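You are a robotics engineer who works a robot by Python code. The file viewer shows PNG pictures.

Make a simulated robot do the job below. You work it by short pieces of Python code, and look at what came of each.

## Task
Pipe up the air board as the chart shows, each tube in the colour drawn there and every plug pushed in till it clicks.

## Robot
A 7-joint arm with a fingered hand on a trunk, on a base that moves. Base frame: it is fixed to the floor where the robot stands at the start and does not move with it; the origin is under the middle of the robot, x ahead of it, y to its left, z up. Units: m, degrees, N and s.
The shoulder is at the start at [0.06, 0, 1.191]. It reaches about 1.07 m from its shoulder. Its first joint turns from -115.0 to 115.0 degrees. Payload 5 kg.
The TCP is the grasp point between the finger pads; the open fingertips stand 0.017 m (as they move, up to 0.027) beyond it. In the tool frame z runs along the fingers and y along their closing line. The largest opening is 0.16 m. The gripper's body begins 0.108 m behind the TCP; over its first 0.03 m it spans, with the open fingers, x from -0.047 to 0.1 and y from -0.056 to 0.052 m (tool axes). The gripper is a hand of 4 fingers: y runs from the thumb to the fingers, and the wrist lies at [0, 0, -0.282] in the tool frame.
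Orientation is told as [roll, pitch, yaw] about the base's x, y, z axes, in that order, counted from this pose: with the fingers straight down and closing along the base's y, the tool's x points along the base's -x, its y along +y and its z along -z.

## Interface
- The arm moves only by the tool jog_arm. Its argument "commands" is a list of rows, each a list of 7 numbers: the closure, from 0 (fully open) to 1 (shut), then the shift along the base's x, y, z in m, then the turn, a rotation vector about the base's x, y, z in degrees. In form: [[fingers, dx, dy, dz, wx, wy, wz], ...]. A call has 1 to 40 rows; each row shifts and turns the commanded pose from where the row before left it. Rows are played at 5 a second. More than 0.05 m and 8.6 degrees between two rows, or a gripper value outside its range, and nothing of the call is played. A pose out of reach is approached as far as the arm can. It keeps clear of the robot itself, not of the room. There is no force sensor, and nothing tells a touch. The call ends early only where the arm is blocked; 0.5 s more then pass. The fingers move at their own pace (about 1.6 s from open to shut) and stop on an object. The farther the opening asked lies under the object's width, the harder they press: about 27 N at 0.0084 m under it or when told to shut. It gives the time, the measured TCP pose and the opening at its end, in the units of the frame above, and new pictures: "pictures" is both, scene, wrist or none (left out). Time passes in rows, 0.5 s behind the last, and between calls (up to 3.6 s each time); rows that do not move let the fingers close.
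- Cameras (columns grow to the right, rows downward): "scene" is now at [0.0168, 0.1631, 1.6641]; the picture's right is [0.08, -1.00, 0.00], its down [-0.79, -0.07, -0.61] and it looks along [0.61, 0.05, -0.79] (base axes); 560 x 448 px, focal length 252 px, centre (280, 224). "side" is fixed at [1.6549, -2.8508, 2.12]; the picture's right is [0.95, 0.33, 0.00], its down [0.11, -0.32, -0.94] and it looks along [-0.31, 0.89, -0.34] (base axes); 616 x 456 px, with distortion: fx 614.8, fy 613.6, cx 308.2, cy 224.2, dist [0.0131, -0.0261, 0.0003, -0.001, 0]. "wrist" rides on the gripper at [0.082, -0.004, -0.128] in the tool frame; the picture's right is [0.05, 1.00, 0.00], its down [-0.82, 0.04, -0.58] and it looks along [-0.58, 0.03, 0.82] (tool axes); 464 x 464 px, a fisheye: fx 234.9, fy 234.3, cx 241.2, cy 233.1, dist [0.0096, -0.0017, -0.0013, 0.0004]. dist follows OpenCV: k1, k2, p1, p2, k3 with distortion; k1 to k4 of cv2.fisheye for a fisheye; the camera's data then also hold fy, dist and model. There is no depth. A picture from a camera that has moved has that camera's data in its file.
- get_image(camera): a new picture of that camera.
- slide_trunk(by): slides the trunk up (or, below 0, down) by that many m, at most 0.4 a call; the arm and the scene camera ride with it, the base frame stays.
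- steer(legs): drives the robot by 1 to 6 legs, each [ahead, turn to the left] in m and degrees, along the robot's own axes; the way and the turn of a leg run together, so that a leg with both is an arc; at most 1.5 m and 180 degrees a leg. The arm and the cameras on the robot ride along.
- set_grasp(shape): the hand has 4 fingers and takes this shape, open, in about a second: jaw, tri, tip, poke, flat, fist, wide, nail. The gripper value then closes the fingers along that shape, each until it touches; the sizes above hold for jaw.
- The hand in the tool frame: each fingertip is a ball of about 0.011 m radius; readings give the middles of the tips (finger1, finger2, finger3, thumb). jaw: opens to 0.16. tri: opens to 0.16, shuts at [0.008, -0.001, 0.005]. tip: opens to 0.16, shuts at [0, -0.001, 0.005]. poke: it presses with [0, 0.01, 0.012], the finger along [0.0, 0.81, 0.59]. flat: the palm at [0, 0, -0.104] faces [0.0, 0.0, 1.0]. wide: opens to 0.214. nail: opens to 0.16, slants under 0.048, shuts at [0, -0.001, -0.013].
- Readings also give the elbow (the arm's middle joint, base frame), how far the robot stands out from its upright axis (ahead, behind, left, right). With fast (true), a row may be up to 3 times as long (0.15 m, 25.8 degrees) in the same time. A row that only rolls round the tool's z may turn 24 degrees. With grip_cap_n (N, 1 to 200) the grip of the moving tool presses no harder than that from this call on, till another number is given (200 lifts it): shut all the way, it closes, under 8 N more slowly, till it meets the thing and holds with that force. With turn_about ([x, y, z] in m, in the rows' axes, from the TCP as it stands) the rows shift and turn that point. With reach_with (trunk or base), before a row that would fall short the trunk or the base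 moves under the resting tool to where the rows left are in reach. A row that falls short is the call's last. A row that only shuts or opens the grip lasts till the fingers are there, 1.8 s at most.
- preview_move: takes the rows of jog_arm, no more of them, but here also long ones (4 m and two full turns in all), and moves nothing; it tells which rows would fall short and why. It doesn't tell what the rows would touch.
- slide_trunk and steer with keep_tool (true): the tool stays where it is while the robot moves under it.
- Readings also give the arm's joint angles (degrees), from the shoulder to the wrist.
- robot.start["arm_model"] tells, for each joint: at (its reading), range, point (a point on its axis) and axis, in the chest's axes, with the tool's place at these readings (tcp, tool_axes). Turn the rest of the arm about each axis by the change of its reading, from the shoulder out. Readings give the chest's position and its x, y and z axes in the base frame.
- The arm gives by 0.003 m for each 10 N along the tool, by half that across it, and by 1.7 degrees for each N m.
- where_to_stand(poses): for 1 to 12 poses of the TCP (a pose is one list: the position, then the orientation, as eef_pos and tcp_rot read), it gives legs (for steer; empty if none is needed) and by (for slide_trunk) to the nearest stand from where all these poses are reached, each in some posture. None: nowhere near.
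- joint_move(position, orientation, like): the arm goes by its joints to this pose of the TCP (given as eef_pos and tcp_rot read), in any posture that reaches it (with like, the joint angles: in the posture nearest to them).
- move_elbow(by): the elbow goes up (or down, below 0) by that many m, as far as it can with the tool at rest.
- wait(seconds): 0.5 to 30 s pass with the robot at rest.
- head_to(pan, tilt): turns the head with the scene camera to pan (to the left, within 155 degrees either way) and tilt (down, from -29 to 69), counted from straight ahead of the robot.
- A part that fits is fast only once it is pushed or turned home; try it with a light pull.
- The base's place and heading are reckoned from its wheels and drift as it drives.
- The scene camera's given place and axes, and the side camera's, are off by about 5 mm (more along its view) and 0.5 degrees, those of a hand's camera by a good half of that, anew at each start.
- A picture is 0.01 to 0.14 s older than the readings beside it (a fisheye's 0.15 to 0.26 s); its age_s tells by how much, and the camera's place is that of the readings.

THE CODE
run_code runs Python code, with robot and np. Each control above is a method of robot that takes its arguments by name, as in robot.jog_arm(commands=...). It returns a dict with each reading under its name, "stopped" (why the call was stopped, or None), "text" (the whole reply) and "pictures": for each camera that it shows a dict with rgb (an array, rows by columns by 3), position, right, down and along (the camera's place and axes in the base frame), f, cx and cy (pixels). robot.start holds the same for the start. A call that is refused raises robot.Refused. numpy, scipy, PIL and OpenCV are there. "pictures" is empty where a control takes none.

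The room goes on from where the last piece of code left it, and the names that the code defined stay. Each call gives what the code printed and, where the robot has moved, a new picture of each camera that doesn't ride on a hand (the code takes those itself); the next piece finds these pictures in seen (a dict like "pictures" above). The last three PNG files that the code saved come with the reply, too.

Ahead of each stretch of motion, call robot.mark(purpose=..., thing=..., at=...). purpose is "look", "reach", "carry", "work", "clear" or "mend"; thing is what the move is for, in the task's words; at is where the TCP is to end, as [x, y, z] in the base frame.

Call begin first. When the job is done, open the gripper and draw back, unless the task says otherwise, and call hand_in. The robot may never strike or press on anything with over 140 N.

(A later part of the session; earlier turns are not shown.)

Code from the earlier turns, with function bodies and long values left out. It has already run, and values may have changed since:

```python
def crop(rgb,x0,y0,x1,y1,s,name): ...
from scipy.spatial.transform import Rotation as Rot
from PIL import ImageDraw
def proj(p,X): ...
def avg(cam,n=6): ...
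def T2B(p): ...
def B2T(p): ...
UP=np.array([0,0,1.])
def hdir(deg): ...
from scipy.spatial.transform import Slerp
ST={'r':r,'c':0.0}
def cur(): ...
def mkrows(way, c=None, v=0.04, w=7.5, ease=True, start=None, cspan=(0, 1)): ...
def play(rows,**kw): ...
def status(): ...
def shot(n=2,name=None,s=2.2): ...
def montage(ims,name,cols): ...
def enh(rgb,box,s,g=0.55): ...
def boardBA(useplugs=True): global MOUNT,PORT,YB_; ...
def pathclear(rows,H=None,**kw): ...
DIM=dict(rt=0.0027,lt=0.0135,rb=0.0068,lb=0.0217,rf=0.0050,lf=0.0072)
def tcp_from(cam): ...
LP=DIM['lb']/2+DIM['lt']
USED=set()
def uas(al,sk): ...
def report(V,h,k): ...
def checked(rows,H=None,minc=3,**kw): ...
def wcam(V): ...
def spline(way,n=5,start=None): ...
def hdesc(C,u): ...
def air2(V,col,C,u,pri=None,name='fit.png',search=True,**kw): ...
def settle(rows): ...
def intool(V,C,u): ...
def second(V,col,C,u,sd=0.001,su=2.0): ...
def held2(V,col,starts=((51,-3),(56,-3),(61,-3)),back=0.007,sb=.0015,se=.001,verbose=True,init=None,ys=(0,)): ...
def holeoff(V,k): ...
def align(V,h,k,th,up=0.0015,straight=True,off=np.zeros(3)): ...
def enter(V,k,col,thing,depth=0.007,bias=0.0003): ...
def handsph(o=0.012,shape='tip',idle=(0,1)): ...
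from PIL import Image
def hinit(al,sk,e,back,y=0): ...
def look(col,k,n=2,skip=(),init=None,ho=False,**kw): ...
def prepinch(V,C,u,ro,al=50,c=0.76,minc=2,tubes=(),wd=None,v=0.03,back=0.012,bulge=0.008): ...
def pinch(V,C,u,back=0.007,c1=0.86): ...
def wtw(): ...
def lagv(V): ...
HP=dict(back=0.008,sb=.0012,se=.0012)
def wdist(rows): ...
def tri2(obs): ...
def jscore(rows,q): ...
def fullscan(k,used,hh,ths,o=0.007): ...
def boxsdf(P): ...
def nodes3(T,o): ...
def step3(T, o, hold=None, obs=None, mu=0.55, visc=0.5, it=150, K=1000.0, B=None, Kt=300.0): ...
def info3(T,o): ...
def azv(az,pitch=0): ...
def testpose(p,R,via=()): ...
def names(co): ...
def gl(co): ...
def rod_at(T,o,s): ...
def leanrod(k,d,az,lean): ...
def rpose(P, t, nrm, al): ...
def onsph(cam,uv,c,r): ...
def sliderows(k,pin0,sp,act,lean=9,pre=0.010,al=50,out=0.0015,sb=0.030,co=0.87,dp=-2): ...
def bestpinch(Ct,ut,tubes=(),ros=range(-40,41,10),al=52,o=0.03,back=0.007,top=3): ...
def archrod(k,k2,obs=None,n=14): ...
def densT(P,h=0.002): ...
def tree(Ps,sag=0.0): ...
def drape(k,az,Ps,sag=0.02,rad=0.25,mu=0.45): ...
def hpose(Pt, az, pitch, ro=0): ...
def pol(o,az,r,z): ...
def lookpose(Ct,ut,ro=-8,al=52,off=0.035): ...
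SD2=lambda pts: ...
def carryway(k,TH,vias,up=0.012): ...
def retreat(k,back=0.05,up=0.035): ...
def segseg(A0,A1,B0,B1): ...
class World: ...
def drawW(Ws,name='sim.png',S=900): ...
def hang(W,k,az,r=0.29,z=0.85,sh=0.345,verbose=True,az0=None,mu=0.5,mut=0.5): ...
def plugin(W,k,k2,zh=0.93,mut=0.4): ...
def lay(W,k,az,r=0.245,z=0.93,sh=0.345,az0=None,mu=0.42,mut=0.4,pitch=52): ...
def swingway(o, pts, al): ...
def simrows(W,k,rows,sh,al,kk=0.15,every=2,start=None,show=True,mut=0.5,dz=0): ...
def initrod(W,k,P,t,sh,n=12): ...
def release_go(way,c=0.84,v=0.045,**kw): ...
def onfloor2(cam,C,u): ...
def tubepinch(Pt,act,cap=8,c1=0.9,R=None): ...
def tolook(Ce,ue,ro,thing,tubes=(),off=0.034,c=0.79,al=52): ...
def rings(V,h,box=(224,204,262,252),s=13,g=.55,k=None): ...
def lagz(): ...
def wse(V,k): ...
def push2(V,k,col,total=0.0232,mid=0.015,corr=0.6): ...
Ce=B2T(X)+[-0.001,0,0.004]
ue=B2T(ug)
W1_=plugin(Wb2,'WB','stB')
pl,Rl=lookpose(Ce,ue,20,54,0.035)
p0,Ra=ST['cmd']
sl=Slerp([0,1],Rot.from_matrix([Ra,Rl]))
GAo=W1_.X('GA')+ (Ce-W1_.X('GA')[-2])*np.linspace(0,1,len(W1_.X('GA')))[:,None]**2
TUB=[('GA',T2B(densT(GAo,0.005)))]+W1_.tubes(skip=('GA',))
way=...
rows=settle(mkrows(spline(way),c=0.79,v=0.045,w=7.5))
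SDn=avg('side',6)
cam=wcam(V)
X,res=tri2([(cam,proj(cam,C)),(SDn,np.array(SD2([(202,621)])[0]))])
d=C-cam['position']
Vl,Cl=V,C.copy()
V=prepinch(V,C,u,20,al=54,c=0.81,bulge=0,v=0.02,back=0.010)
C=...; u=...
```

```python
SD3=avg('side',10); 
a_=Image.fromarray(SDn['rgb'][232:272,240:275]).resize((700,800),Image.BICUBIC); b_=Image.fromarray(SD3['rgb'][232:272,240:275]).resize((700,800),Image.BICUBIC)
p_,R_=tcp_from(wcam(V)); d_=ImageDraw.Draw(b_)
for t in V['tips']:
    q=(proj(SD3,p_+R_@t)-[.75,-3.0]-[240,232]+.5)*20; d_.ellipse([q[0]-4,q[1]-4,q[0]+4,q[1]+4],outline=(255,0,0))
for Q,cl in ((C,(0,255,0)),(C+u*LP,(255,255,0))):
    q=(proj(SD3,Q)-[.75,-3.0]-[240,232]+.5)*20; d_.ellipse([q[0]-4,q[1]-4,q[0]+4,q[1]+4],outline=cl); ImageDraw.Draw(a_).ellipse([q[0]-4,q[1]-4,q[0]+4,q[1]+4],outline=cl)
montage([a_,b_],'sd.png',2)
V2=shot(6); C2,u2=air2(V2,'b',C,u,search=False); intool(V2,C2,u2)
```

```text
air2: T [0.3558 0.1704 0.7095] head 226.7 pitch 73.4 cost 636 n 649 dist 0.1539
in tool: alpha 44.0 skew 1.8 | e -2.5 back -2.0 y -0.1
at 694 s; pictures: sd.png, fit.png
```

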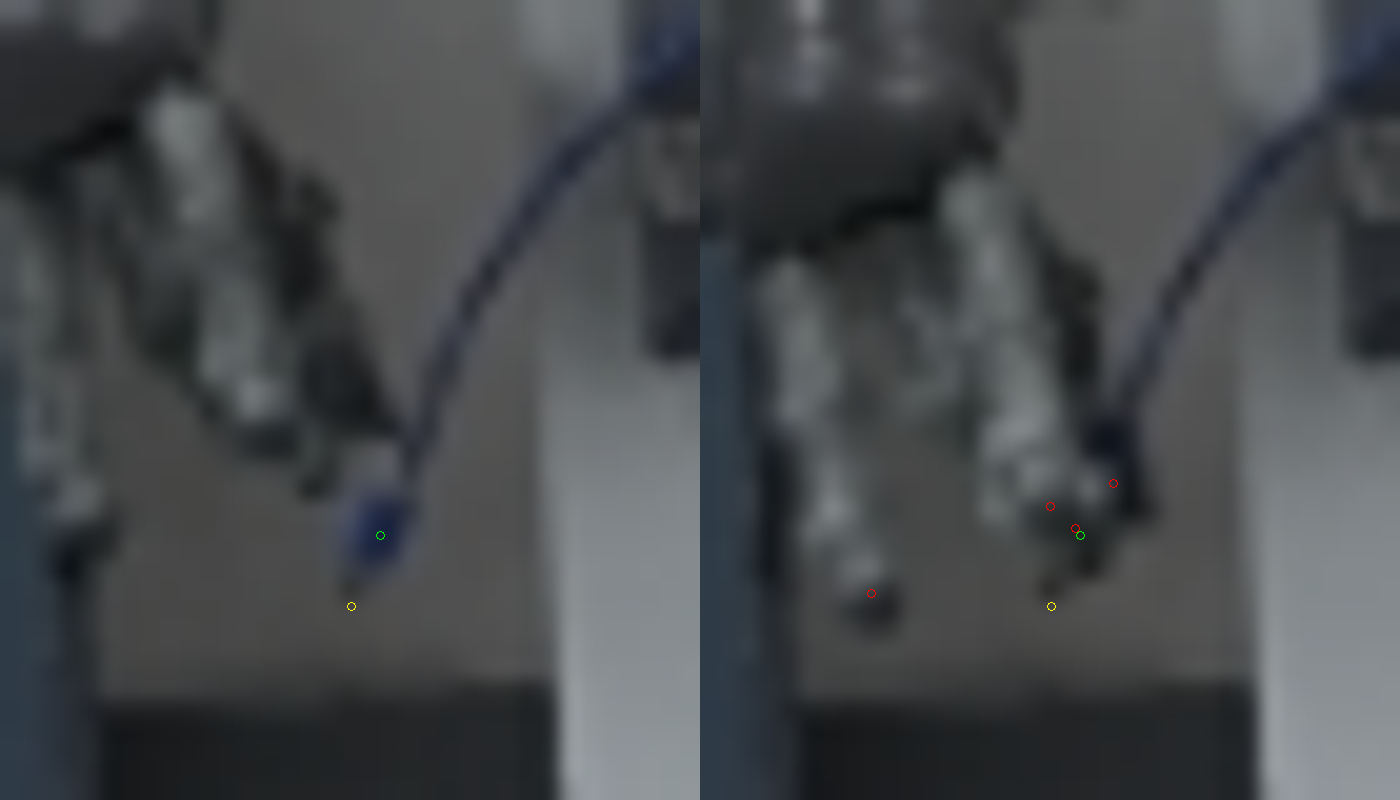

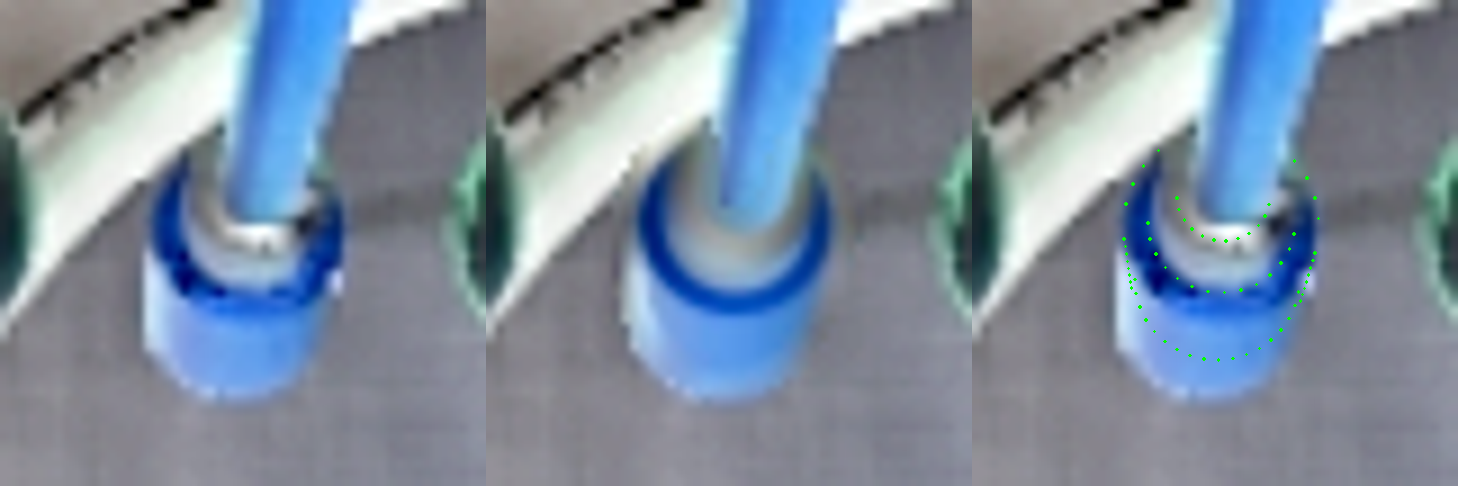

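```python
cam=wcam(V); d=C-cam['position']; C=cam['position']+d/np.linalg.norm(d)*0.1625; intool(V,C,u)
pinch(V,C,u); V=shot(4); h=held2(V,'b',starts=((51,-2),(54,-2)),ys=(-0.001,-0.002),**HP)
montage([enh(V['rgb'],np.array((224,204,262,252)),13,.55),rings(V,h)],'r.png',2)
```

```text
in tool: alpha 51.8 skew -0.1 | e -1.6 back 7.0 y -0.6
t 695.7 tcp [0.2592 0.2975 0.7133] T [0.3548 0.1726 0.7133] rot [9.8, 30.6, -165.2] open 0.014 | meas-cmd mm [1.9 1.6 2.6] deg [-0.18 -0.2  -0.17] q [-35.8, 102.1, 25.3, 112.6, 77.6, -85.6, 117.8]
pad distance 30.7
   alpha 53.2 skew -1.8 e 0.2 back 8.3 y -1.0 tip [-25.9  -2.6  23.7] cost 492 507
   alpha 53.2 skew 0.2 e 0.4 back 8.1 y -1.4 tip [-25.7  -1.8  23.8] cost 455 507
   alpha 53.1 skew 0.2 e 0.4 back 7.9 y -1.4 tip [-25.5  -1.8  23.6] cost 458 507
   alpha 53.4 skew -1.0 e 0.2 back 7.8 y -1.7 tip [-25.6  -2.7  23.3] cost 444 507
at 696 s; pictures: scene, side, r.png
```

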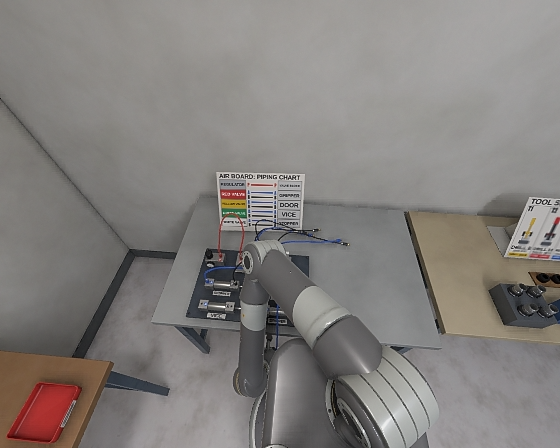

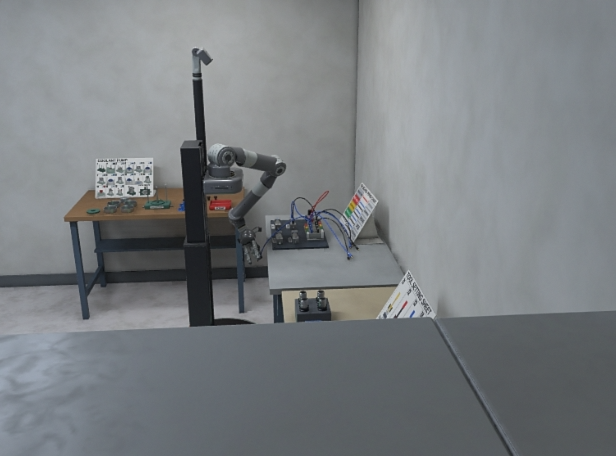

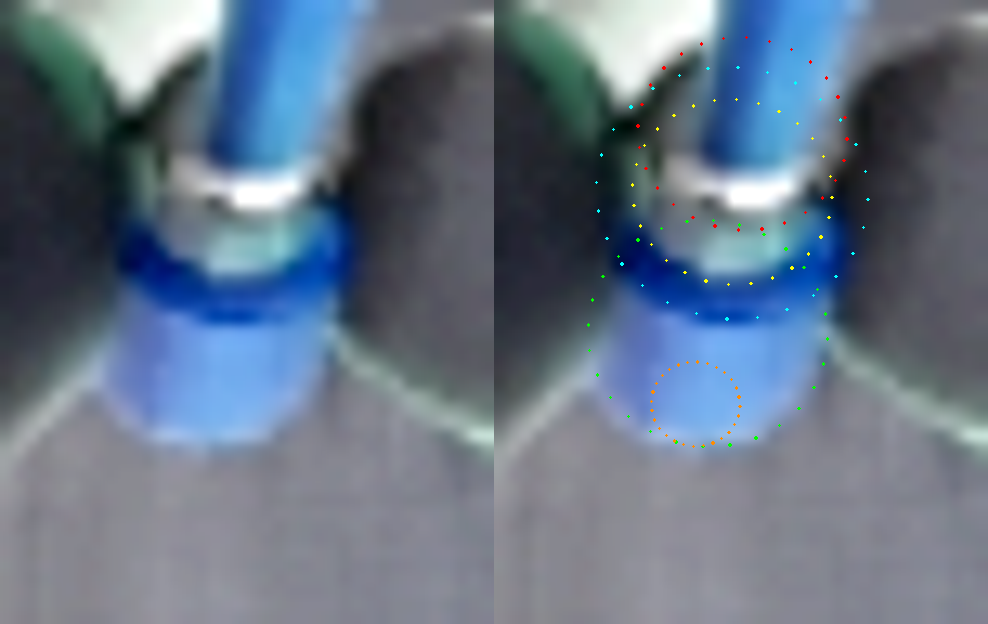

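```python
k='viA'; col='b'; thing='blue tube from green valve A, to vice A'
hh=hinit(54.5,-1,0.2,8,-1.2)
fullscan('viA',USED,hh,[-16,-22,-28,-34,-40,-46])
TH=-32
p,R=ST['cmd']; print(np.round(B2T(p+R@hh[0]),3),np.round(B2T(R@hh[1]),2),np.round(B2T(R[:,2]),2))
rows,pe=carryway('viA',TH,[(0.338,0.19,0.765,-18,27,0),(0.345,0.25,0.85,-22,25,-10),(0.385,0.35,0.915,-28,18,-30),(0.445,0.45,0.922,-31,6,-50)])
print(jscore(rows,ST['r']['joint angles']),wdist(rows)); ok=checked(rows,H=handsph(0.008),plugs=USED); print(ok)
Wx=simrows(W1_,'GA',rows,0.467,54,kk=1.0); drawW([W1_,Wx])
```

```text
viA -16: 8 vibar/f2n w0.67 | -22: 8 vibar/f2n w0.69 | -28: 8 vibar/f2n w0.71 | -34: 8 vibar/f2n w0.73 | -40: 8 vibar/f2n w0.75 | -46: 8 vibar/f2n w0.77
[0.352 0.172 0.7  ] [-0.42 -0.02 -0.91] [ 0.47 -0.23 -0.85]
q6 86 err 0.000 q1max -35 q5max 127 elz 1.27-1.45 (0.434, 4, 0.713)
rows 17 clear ((28.8, 'viAh', 'thn'), 15) every row is in reach
True
0 [0.351 0.175 0.722] tip [0.338 0.174 0.694] [-36, 100, 26, 115, 79, -86, 118] el 1.27 [(37.1, 'table', 'thn')]
2 [0.341 0.194 0.783] tip [0.326 0.194 0.755] [-35, 93, 32, 122, 86, -86, 118] el 1.33 [(47.6, 'table', 'thn')]
4 [0.344 0.23  0.837] tip [0.33  0.231 0.809] [-35, 85, 37, 124, 94, -88, 118] el 1.38 [(50.1, 'table', 'thn')]
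6 [0.357 0.277 0.881] tip [0.345 0.279 0.852] [-37, 80, 41, 122, 102, -89, 117] el 1.42 [(57.5, 'own', 'thk1')]
8 [0.378 0.329 0.914] tip [0.369 0.333 0.884] [-40, 76, 44, 116, 110, -92, 116] el 1.44 [(57.9, 'own', 'thk1')]
10 [0.407 0.385 0.931] tip [0.4   0.389 0.9  ] [-46, 76, 43, 104, 117, -98, 114] el 1.44 [(59.0, 'own', 'thk1')]
12 [0.44  0.441 0.93 ] tip [0.438 0.443 0.899] [-53, 81, 40, 87, 123, -105, 110] el 1.41 [(58.2, 'own', 'f2k1')]
14 [0.474 0.489 0.907] tip [0.473 0.488 0.876] [-60, 91, 37, 64, 127, -112, 101] el 1.34 [(44.9, 'viAh', 'thn')]
16 [0.474 0.49  0.891] tip [0.474 0.49  0.859] [-61, 93, 37, 61, 126, -112, 100] el 1.33 [(28.8, 'viAh', 'thn')]
at 696 s; pictures: scene, side, sim.png
```

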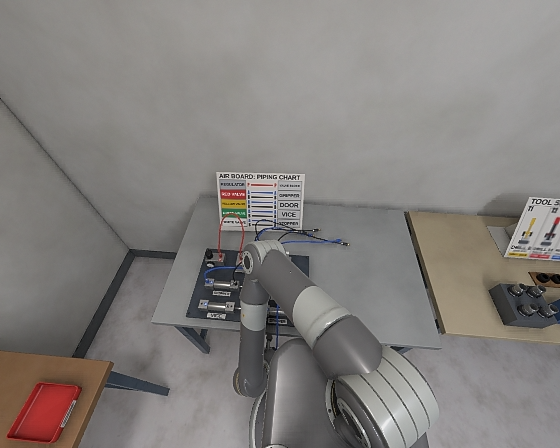

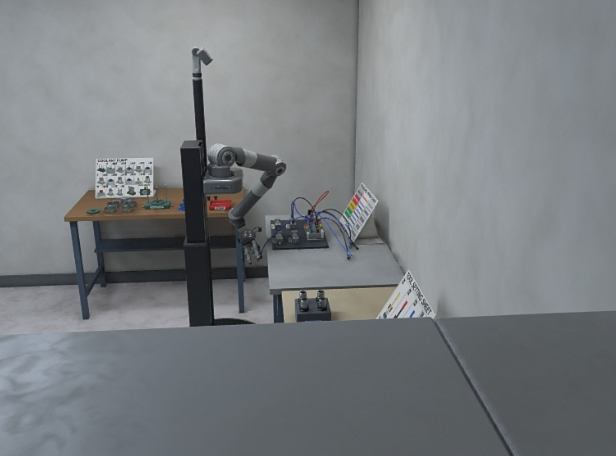

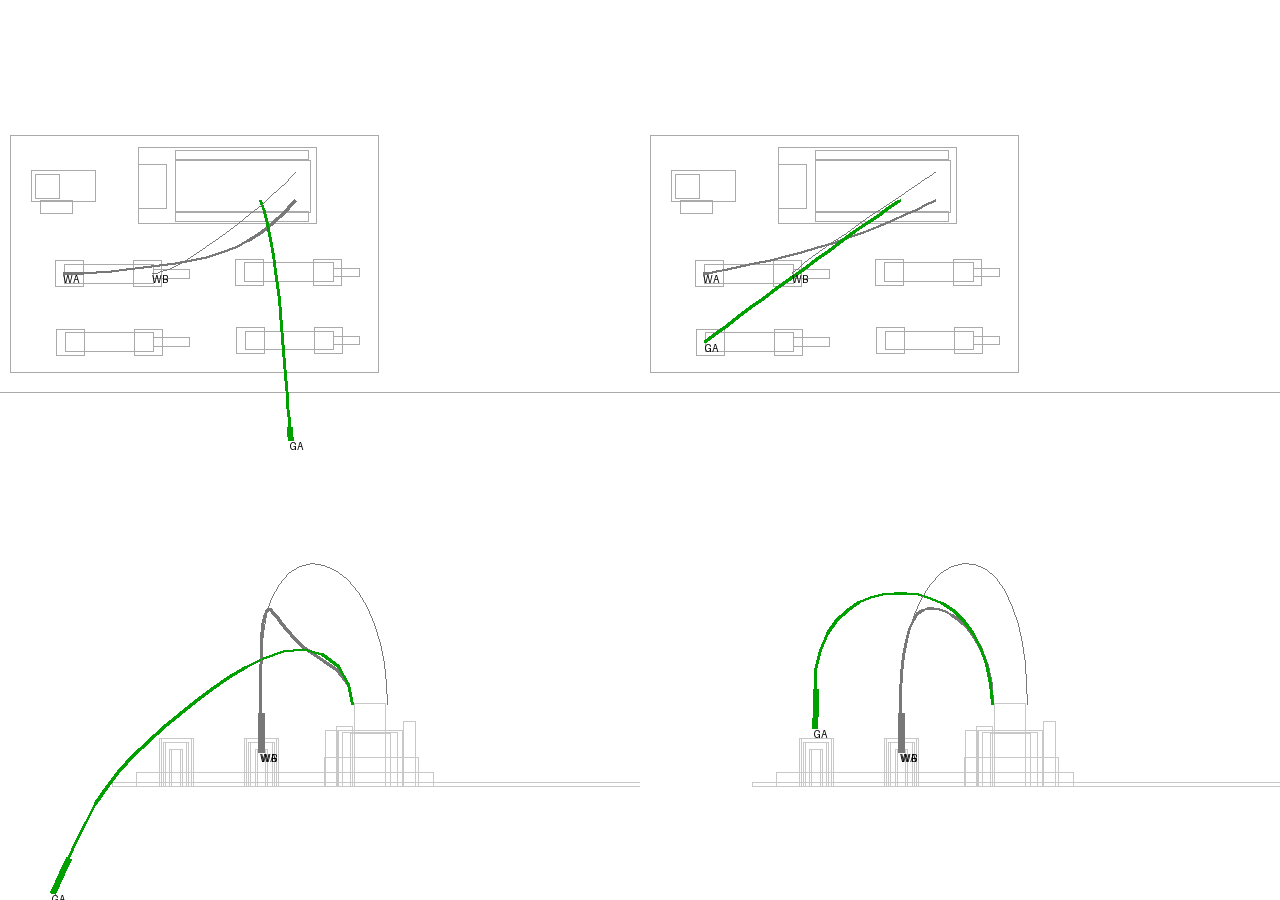

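```python
robot.mark(purpose='carry',thing=thing,at=[float(x) for x in pe]); play(rows); status()
V,h=look(col,k,init=hh,n=4); ho=holeoff(V,k); wse(V,k); montage([enh(V['rgb'],np.array((224,204,262,252)),13,.55),rings(V,h,k=k)],'r.png',2)
```

```text
t 699.3 tcp [0.2436 0.6374 0.8965] T [0.4733 0.4915 0.8965] rot [1.4, 54.8, 172.6] open 0.0138 | meas-cmd mm [2.5 1.4 2.4] deg [ 0.15 -0.33 -0.25] q [-60.7, 92.7, 36.8, 60.7, 126.3, -111.8, 100.0]
loc {'viB': [-0.0, 0.1], 'doA': [0.1, -0.1], 'grA': [0.0, 0.0]} dv [-2.23 -0.88  0.33  0.05 -0.21 -0.14]
   alpha 56.8 skew -0.8 e 1.1 back 8.1 y -1.3 tip [-26.5  -2.2  22.7] cost 482 467
tip-hole (a,b,z) mm [ 1.5  0.8 14.6] lean (a,b) deg [-1.8  0.9]
tcp(vis)-cmd mm [1.7 0.7 2.7]
hole shift px [ 1.42 -0.37] mm [-0.3 -1.2  0. ] gain 293
tip w -0.9 s -1.4 z 14.6 | lean w 2.0 s 0.2 | vis-cmd w -1.1 s -1.4 z 2.7 | enc-cmd w -2.2 s -1.8 z 2.4
at 699 s; pictures: scene, side, w.png, fit.png, r.png
```

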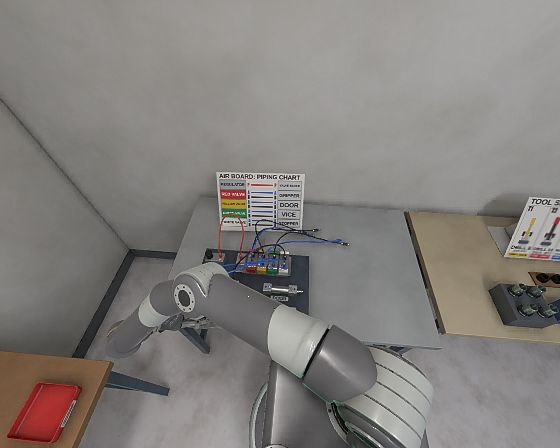

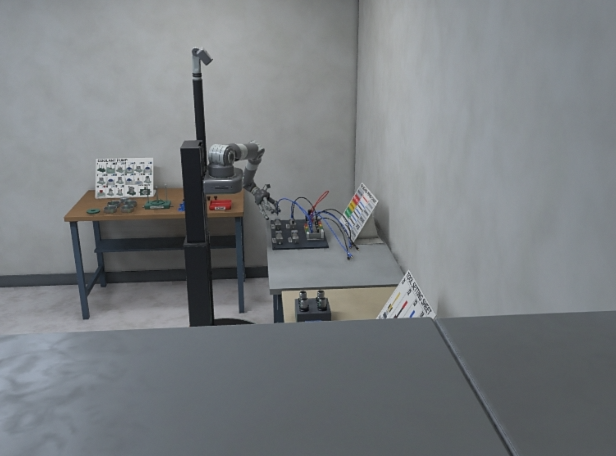

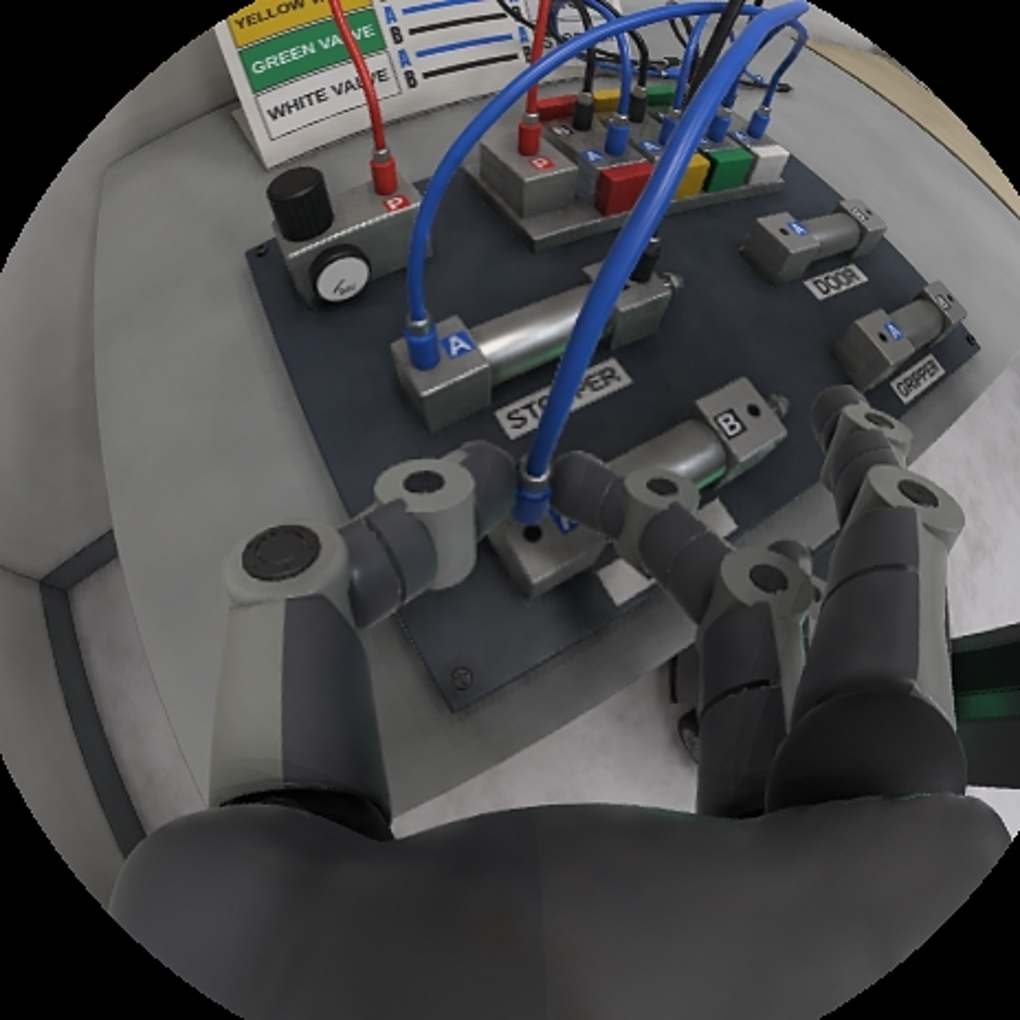

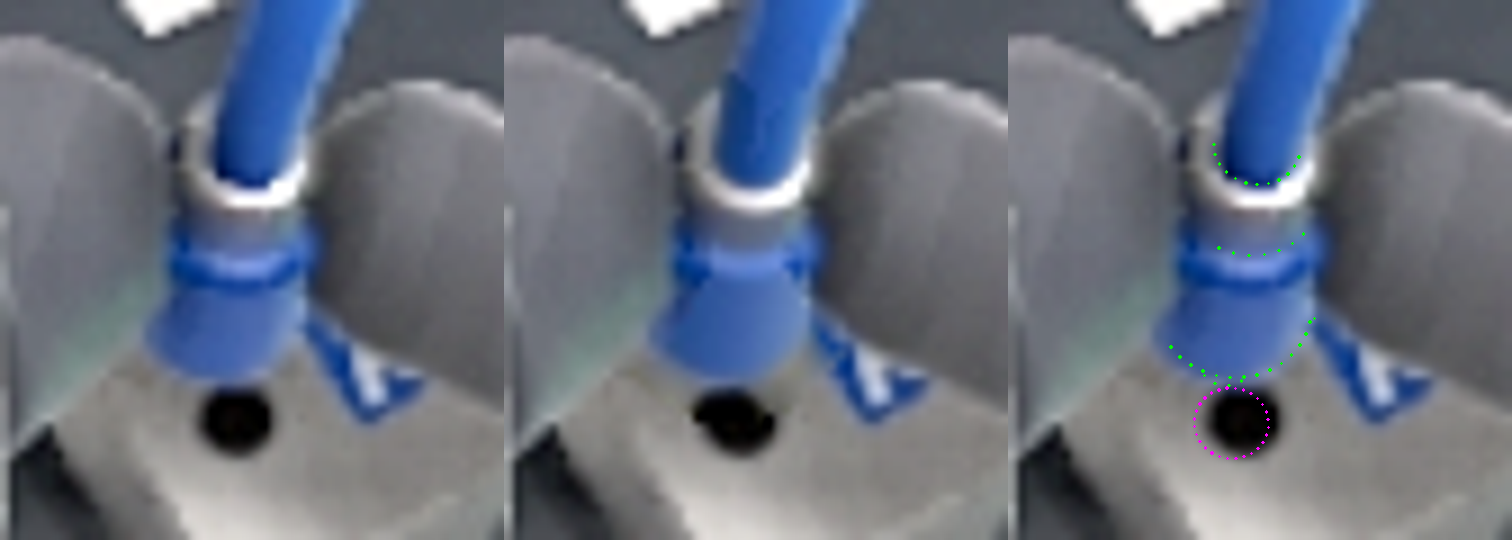

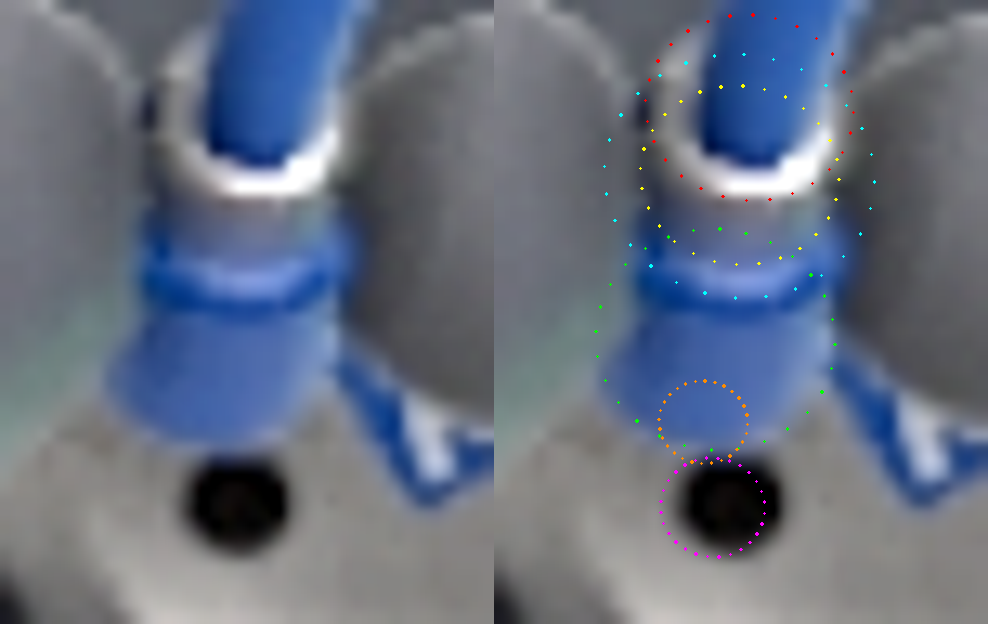

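```python
Vh=V; align(V,h,k,TH,up=0.0025,off=ho+hdir(203+TH)*0.0002)
V,h=look(col,k,init=h,ho=True,n=4); wse(V,k)
def ringsk(V,h,k,off): 
    P0=PORT[k].copy(); PORT[k]=P0+off
    try: return rings(V,h,k=k)
    finally: PORT[k]=P0
montage([enh(V['rgb'],np.array((224,204,262,252)),13,.55),ringsk(V,h,k,ho)],'r.png',2)
```

```text
t 700.2 tcp [0.2404 0.6342 0.8823] T [0.4691 0.4899 0.8823] rot [1.1, 56.3, 172.5] open 0.0138 | meas-cmd mm [1.6 0.6 0.5] deg [ 0.27  0.19 -0.16] q [-62.4, 94.8, 35.8, 58.1, 126.5, -112.4, 100.6]
loc {'viB': [0.1, 0.0], 'doA': [-0.1, -0.0], 'grA': [-0.1, 0.0]} dv [-0.59 -0.43 -0.8   0.12  0.09  0.04]
   alpha 56.4 skew 0.2 e 1.1 back 8.2 y -1.1 tip [-26.5  -1.5  23. ] cost 369 492
tip-hole (a,b,z) mm [-1.  -1.   0.5] lean (a,b) deg [-0.5 -0.5]
hole shift px [ 0.06 -0.8 ] mm [ 0.6 -0.4  0. ] gain 4
tcp(vis)-cmd mm [1.5 1.2 0.9]
tip w 0.3 s 1.3 z 0.5 | lean w 0.2 s 0.7 | vis-cmd w -0.7 s -1.8 z 0.9 | enc-cmd w -1.4 s -0.8 z 0.5
at 700 s; pictures: scene, side, w.png, fit.png, r.png
```

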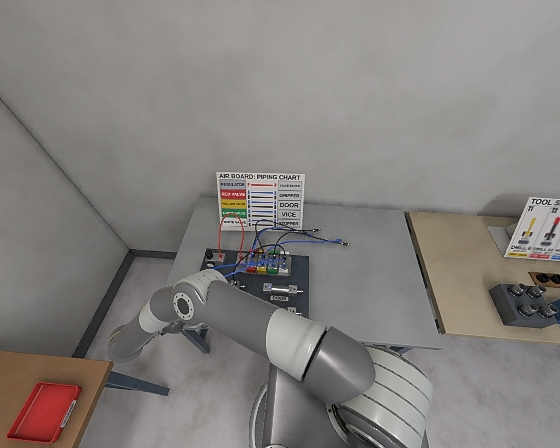

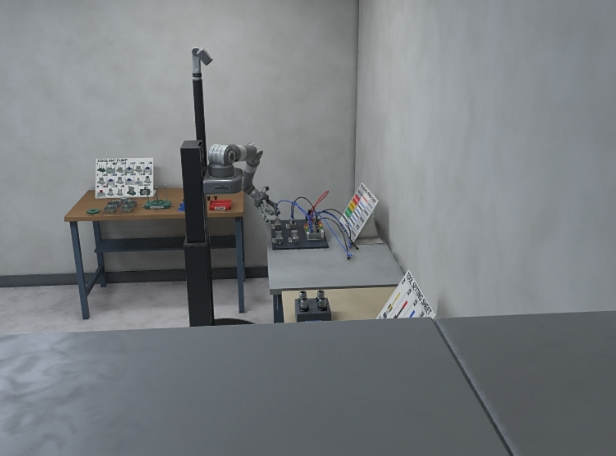

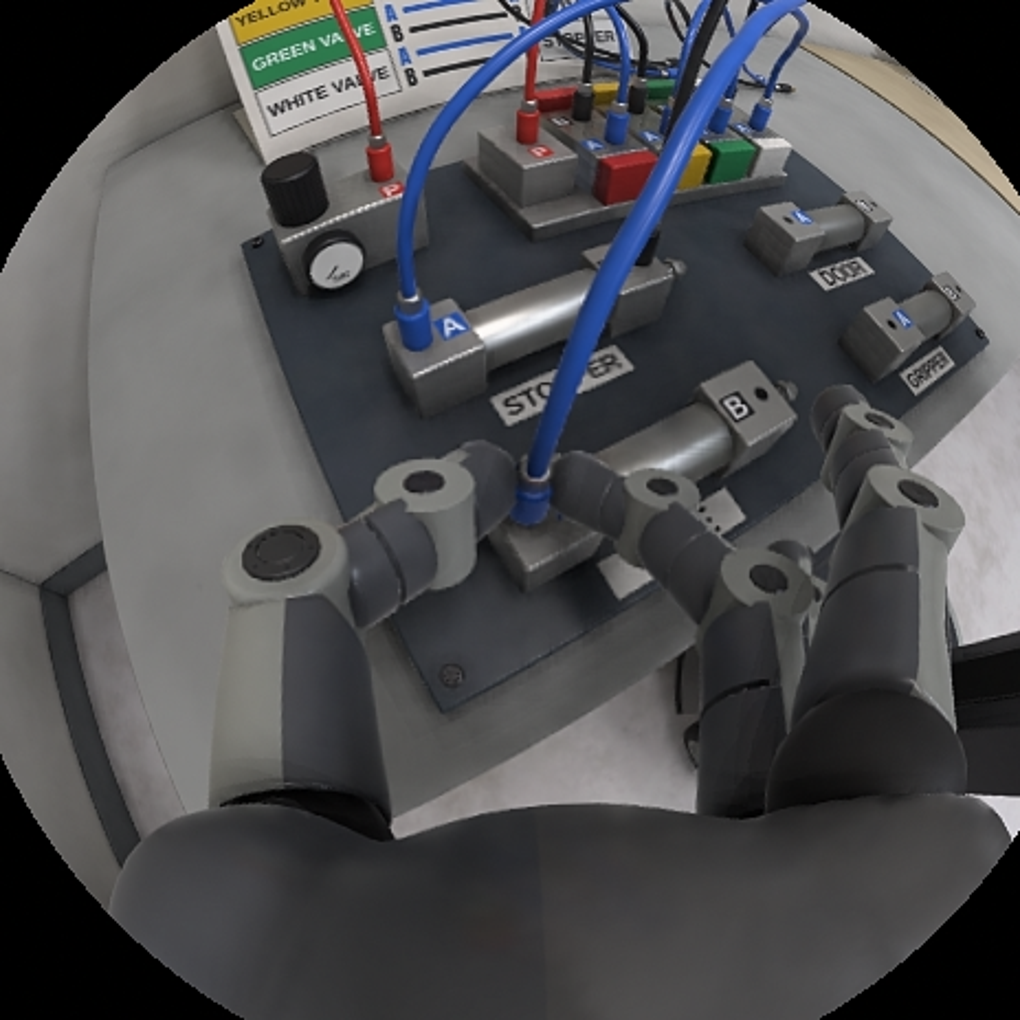

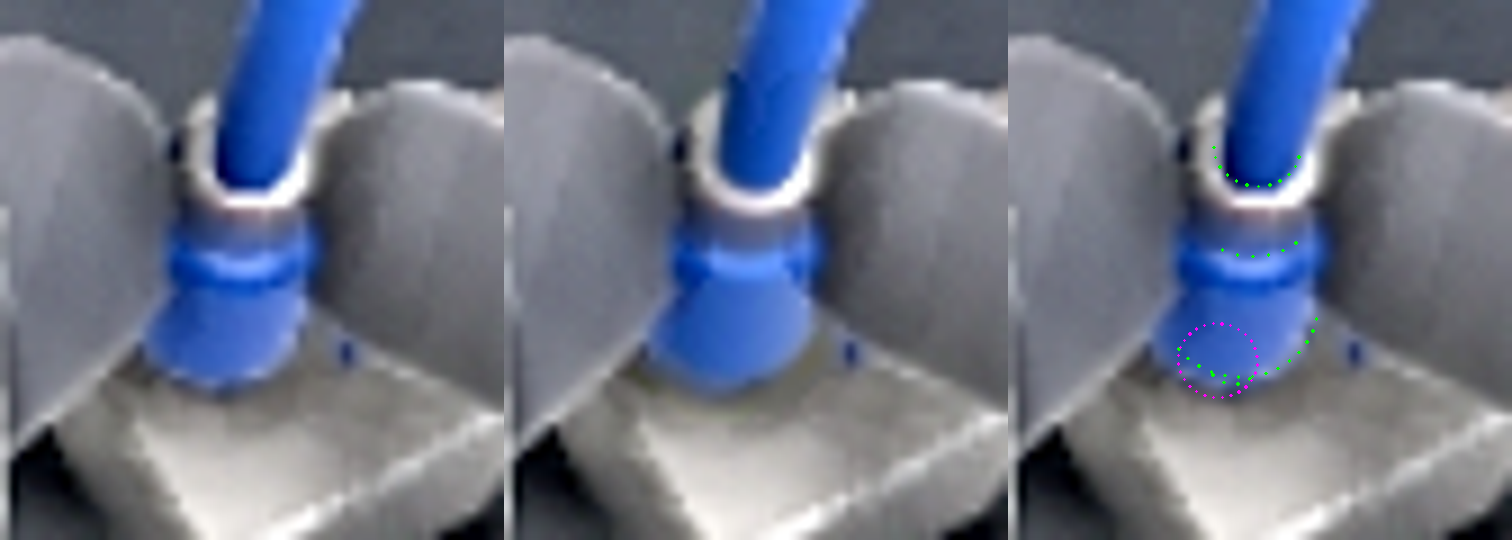

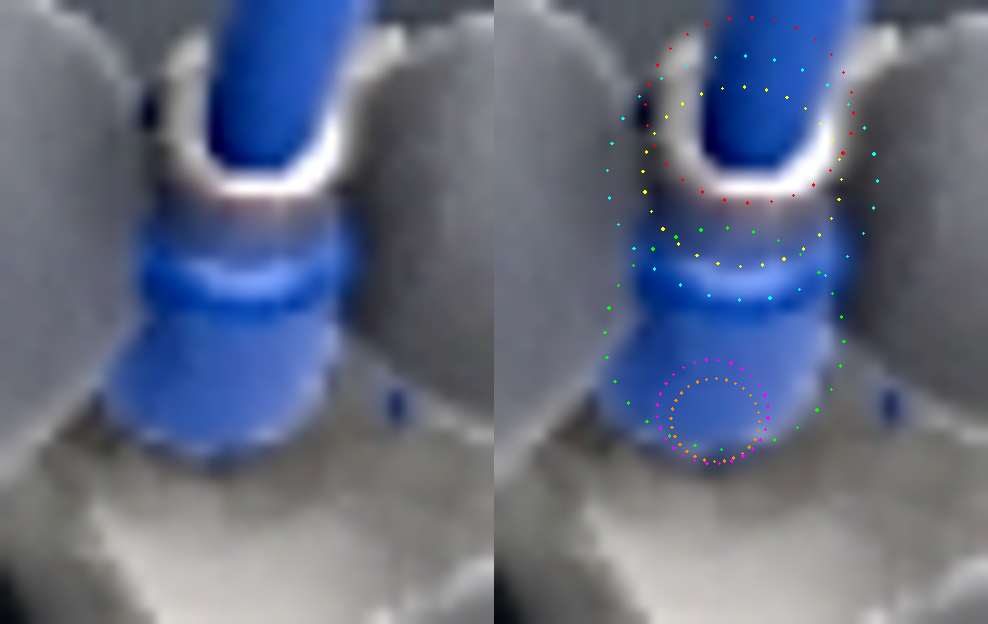

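```python
h=(h[0]+[0,-0.0002,0],uas(56.5,-0.8)); print(hdesc(*h)); V['tip'],_=report(V,h,k); V['h']=h; V['off']=ho*0.85; wse(V,k)
ST['l0']=cur()[0][2]-ST['cmd'][0][2]
V1,h=enter(V,k,col,thing,depth=0.006,bias=0.0005); print('lag vis %.1f enc %.1f'%(lagv(V1)*1e3,lagz()),wtw()); wse(V1,k)
montage([enh(V1['rgb'],np.array((224,204,262,252)),13,.55),ringsk(V1,h,k,ho)],'r.png',2)
```

```text
alpha 56.5 skew -0.8 e 1.1 back 8.3 y -1.2 tip [-26.5  -2.1  22.9]
tip-hole (a,b,z) mm [-0.7 -0.4  0.5] lean (a,b) deg [-0.   0.4]
tip w 0.4 s 0.7 z 0.5 | lean w 0.2 s -0.3 | vis-cmd w -0.7 s -1.8 z 0.9 | enc-cmd w -1.4 s -0.8 z 0.5
t 701.4 tcp [0.2419 0.6347 0.8761] T [0.4707 0.4897 0.8761] rot [1.1, 56.4, 172.5] open 0.0138 | meas-cmd mm [2.9 1.4 0.8] deg [ 0.26  0.09 -0.16] q [-62.7, 95.7, 35.6, 57.2, 126.1, -112.0, 100.2]
loc {'viB': [0.1, 0.1], 'doA': [-0.1, -0.2], 'grA': [0.0, 0.1]} dv [-1.88 -0.54 -0.04  0.08 -0.05 -0.01]
   alpha 54.4 skew -0.1 e 1.0 back 8.2 y -1.0 tip [-25.9  -1.6  23.8] cost 388 496
tip-hole (a,b,z) mm [ 0.2 -3.5 -5.8] lean (a,b) deg [ 1.4 -1.5]
tcp(vis)-cmd mm [ 1.8 -0.4  0.9]
lag vis 0.1 enc 0.3 [-0.24 -0.13 -0.16]
tip w -2.0 s 2.9 z -5.8 | lean w -2.0 s 0.5 | vis-cmd w -1.7 s -0.6 z 0.9 | enc-cmd w -2.7 s -1.8 z 0.8
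at 701 s; pictures: scene, side, w.png, fit.png, r.png
```

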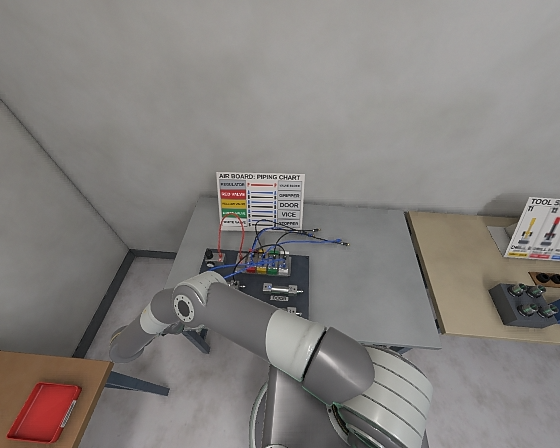

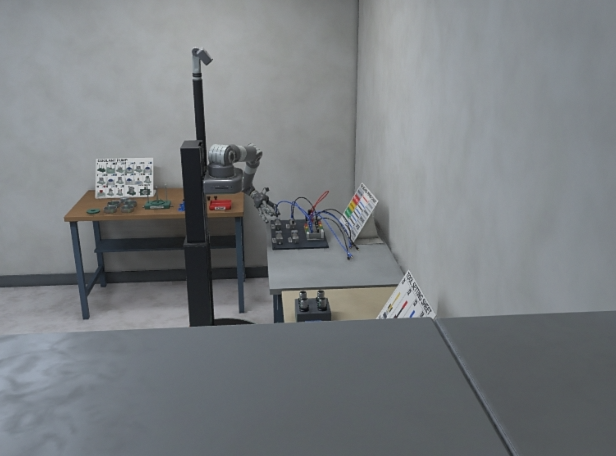

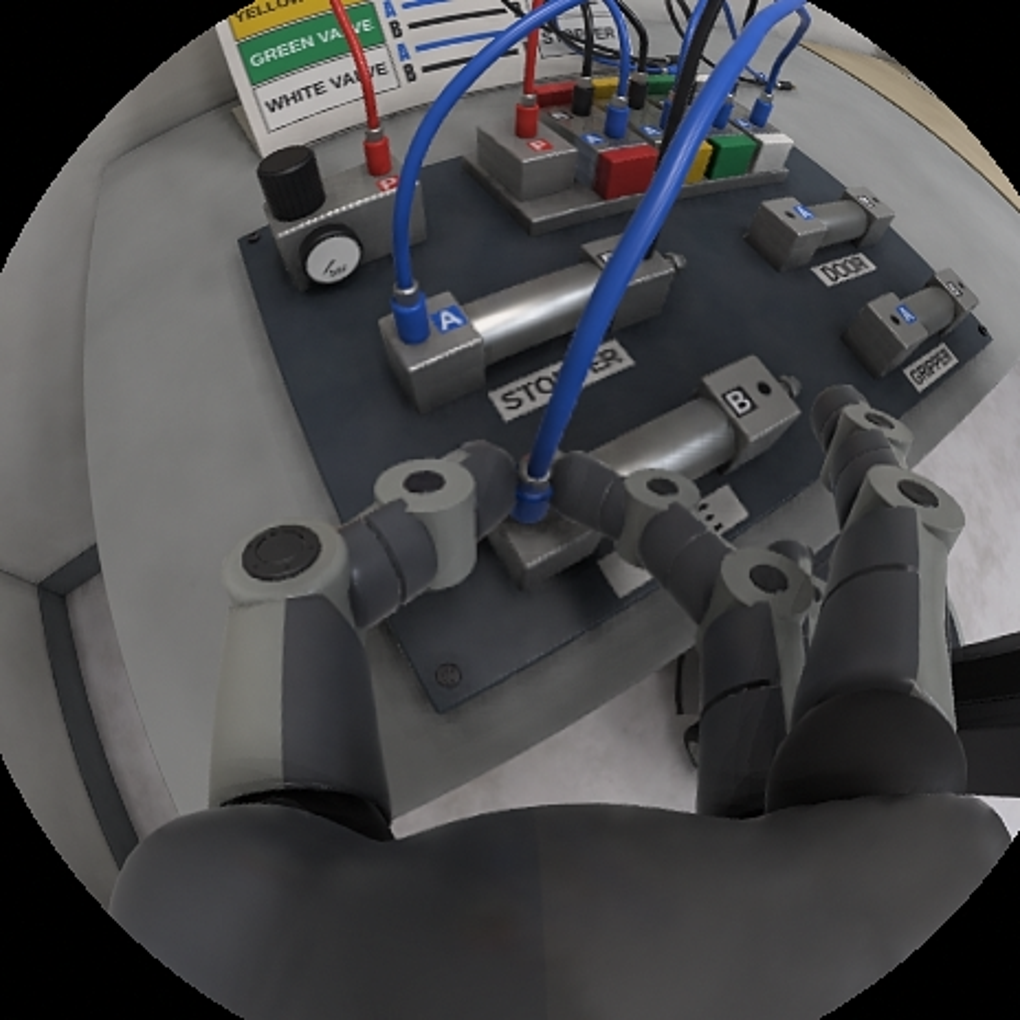

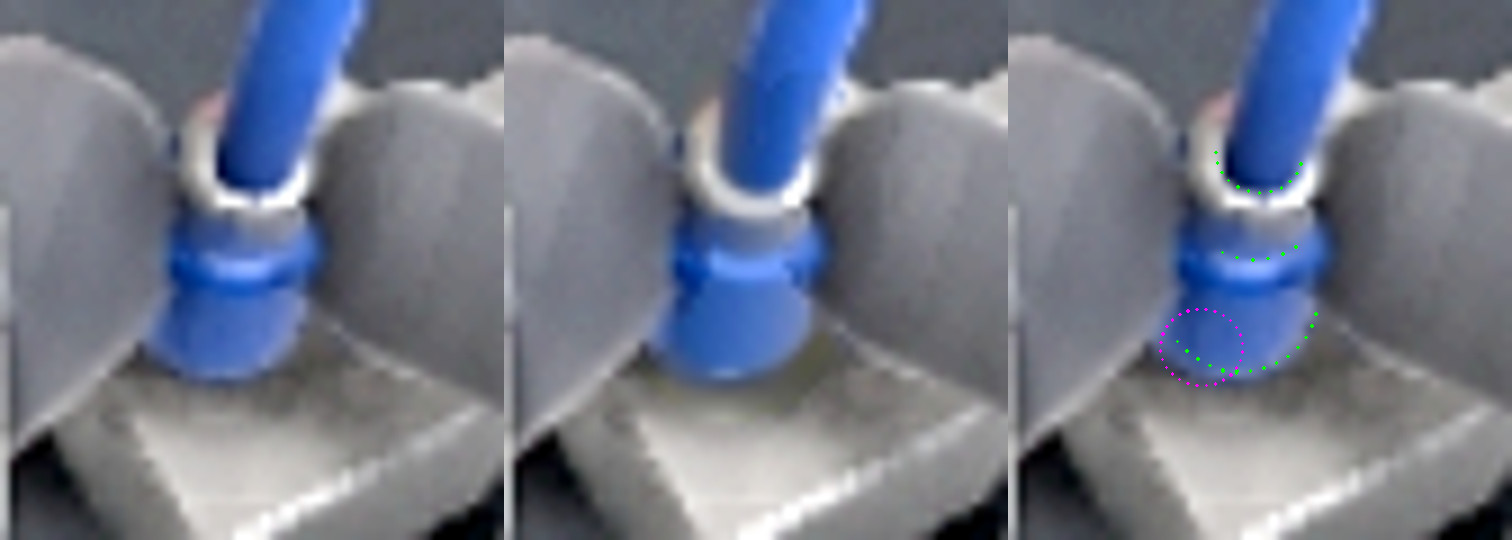

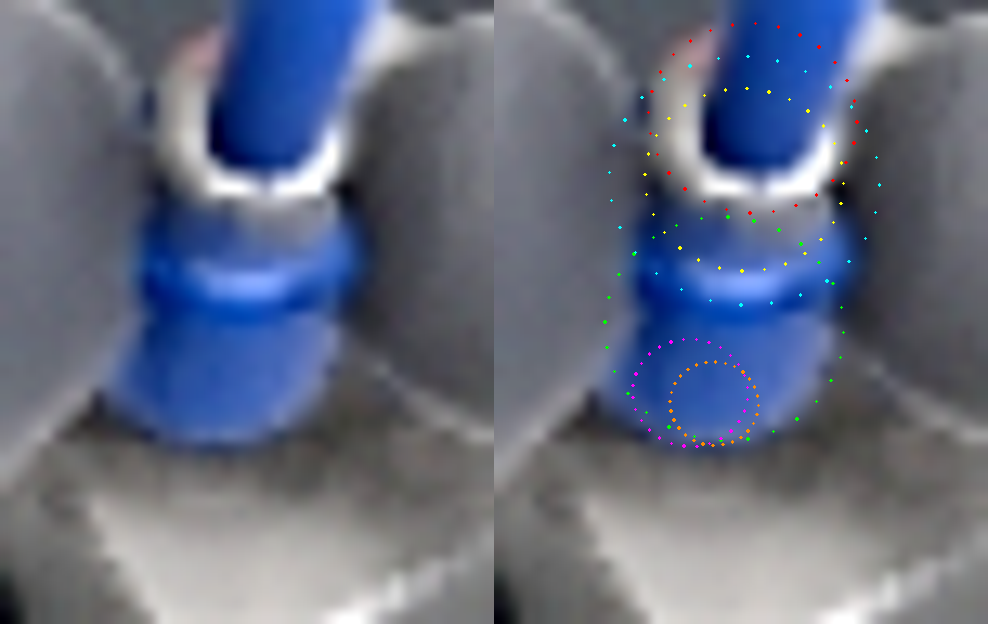

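```python
h=(h[0]+[0,-0.0002,0],uas(56,-0.8)); V1['tip']=report(V1,h,k)[0]-ho; V1['h']=h; wse(V1,k)
Vp,h=push2(V1,k,col,total=0.0222)
p_,R_=tcp_from(Vp['cam']); hs=((PORT[k]+ho+UP*DIM['lb']/2-p_)@R_,-UP@R_); print('if seated:',hdesc(*hs))
montage([enh(Vp['rgb'],np.array((224,204,262,252)),13,.55),ringsk(Vp,hs,k,ho)],'r.png',2)
```

```text
tip-hole (a,b,z) mm [-0.1 -2.7 -5.8] lean (a,b) deg [ 0.4 -0.1]
tip w -0.9 s 1.2 z -5.8 | lean w -0.4 s -0.2 | vis-cmd w -1.7 s -0.6 z 0.9 | enc-cmd w -2.7 s -1.8 z 0.8
mid lag 5.3 open 0.0133 [-0.3   0.07 -0.08]
t 703.6 tcp [0.2412 0.6348 0.8657] T [0.4701 0.4901 0.8657] rot [0.9, 56.7, 172.2] open 0.0129 | meas-cmd mm [2.7 0.7 6.6] deg [ 0.33 -0.22 -0.29] q [-63.6, 97.6, 35.3, 54.2, 125.6, -111.6, 99.2]
loc {'viB': [0.1, 0.2], 'doA': [-0.0, -0.1], 'grA': [-0.1, -0.0]} dv [-1.95 -0.43 -0.78  0.09  0.02  0.04]
   alpha 55.5 skew 0.1 e 1.3 back 8.0 y -1.2 tip [-25.9  -1.6  23.4] cost 418 491
tip-hole (a,b,z) mm [  0.4  -1.7 -16.3] lean (a,b) deg [ 0.7 -1. ]
tcp(vis)-cmd mm [2.1 0.2 6.5]
PUSH depth -16.3 lag 5.6
enc lag 6.1 twist [-0.36  0.17 -0.29] [(1.0, 'viAh', 'thn'), (5.3, 'vibar', 'f2n')]
tip w -1.2 s 1.3 z -16.3 | lean w -1.1 s 0.5 | vis-cmd w -1.7 s -1.3 z 6.5 | enc-cmd w -2.5 s -1.1 z 6.6
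if seated: alpha 56.6 skew -0.4 e 1.1 back 5.2 y -1.0 tip [-24.1  -1.7  21.2]
at 704 s; pictures: scene, side, w.png, fit.png, r.png
```

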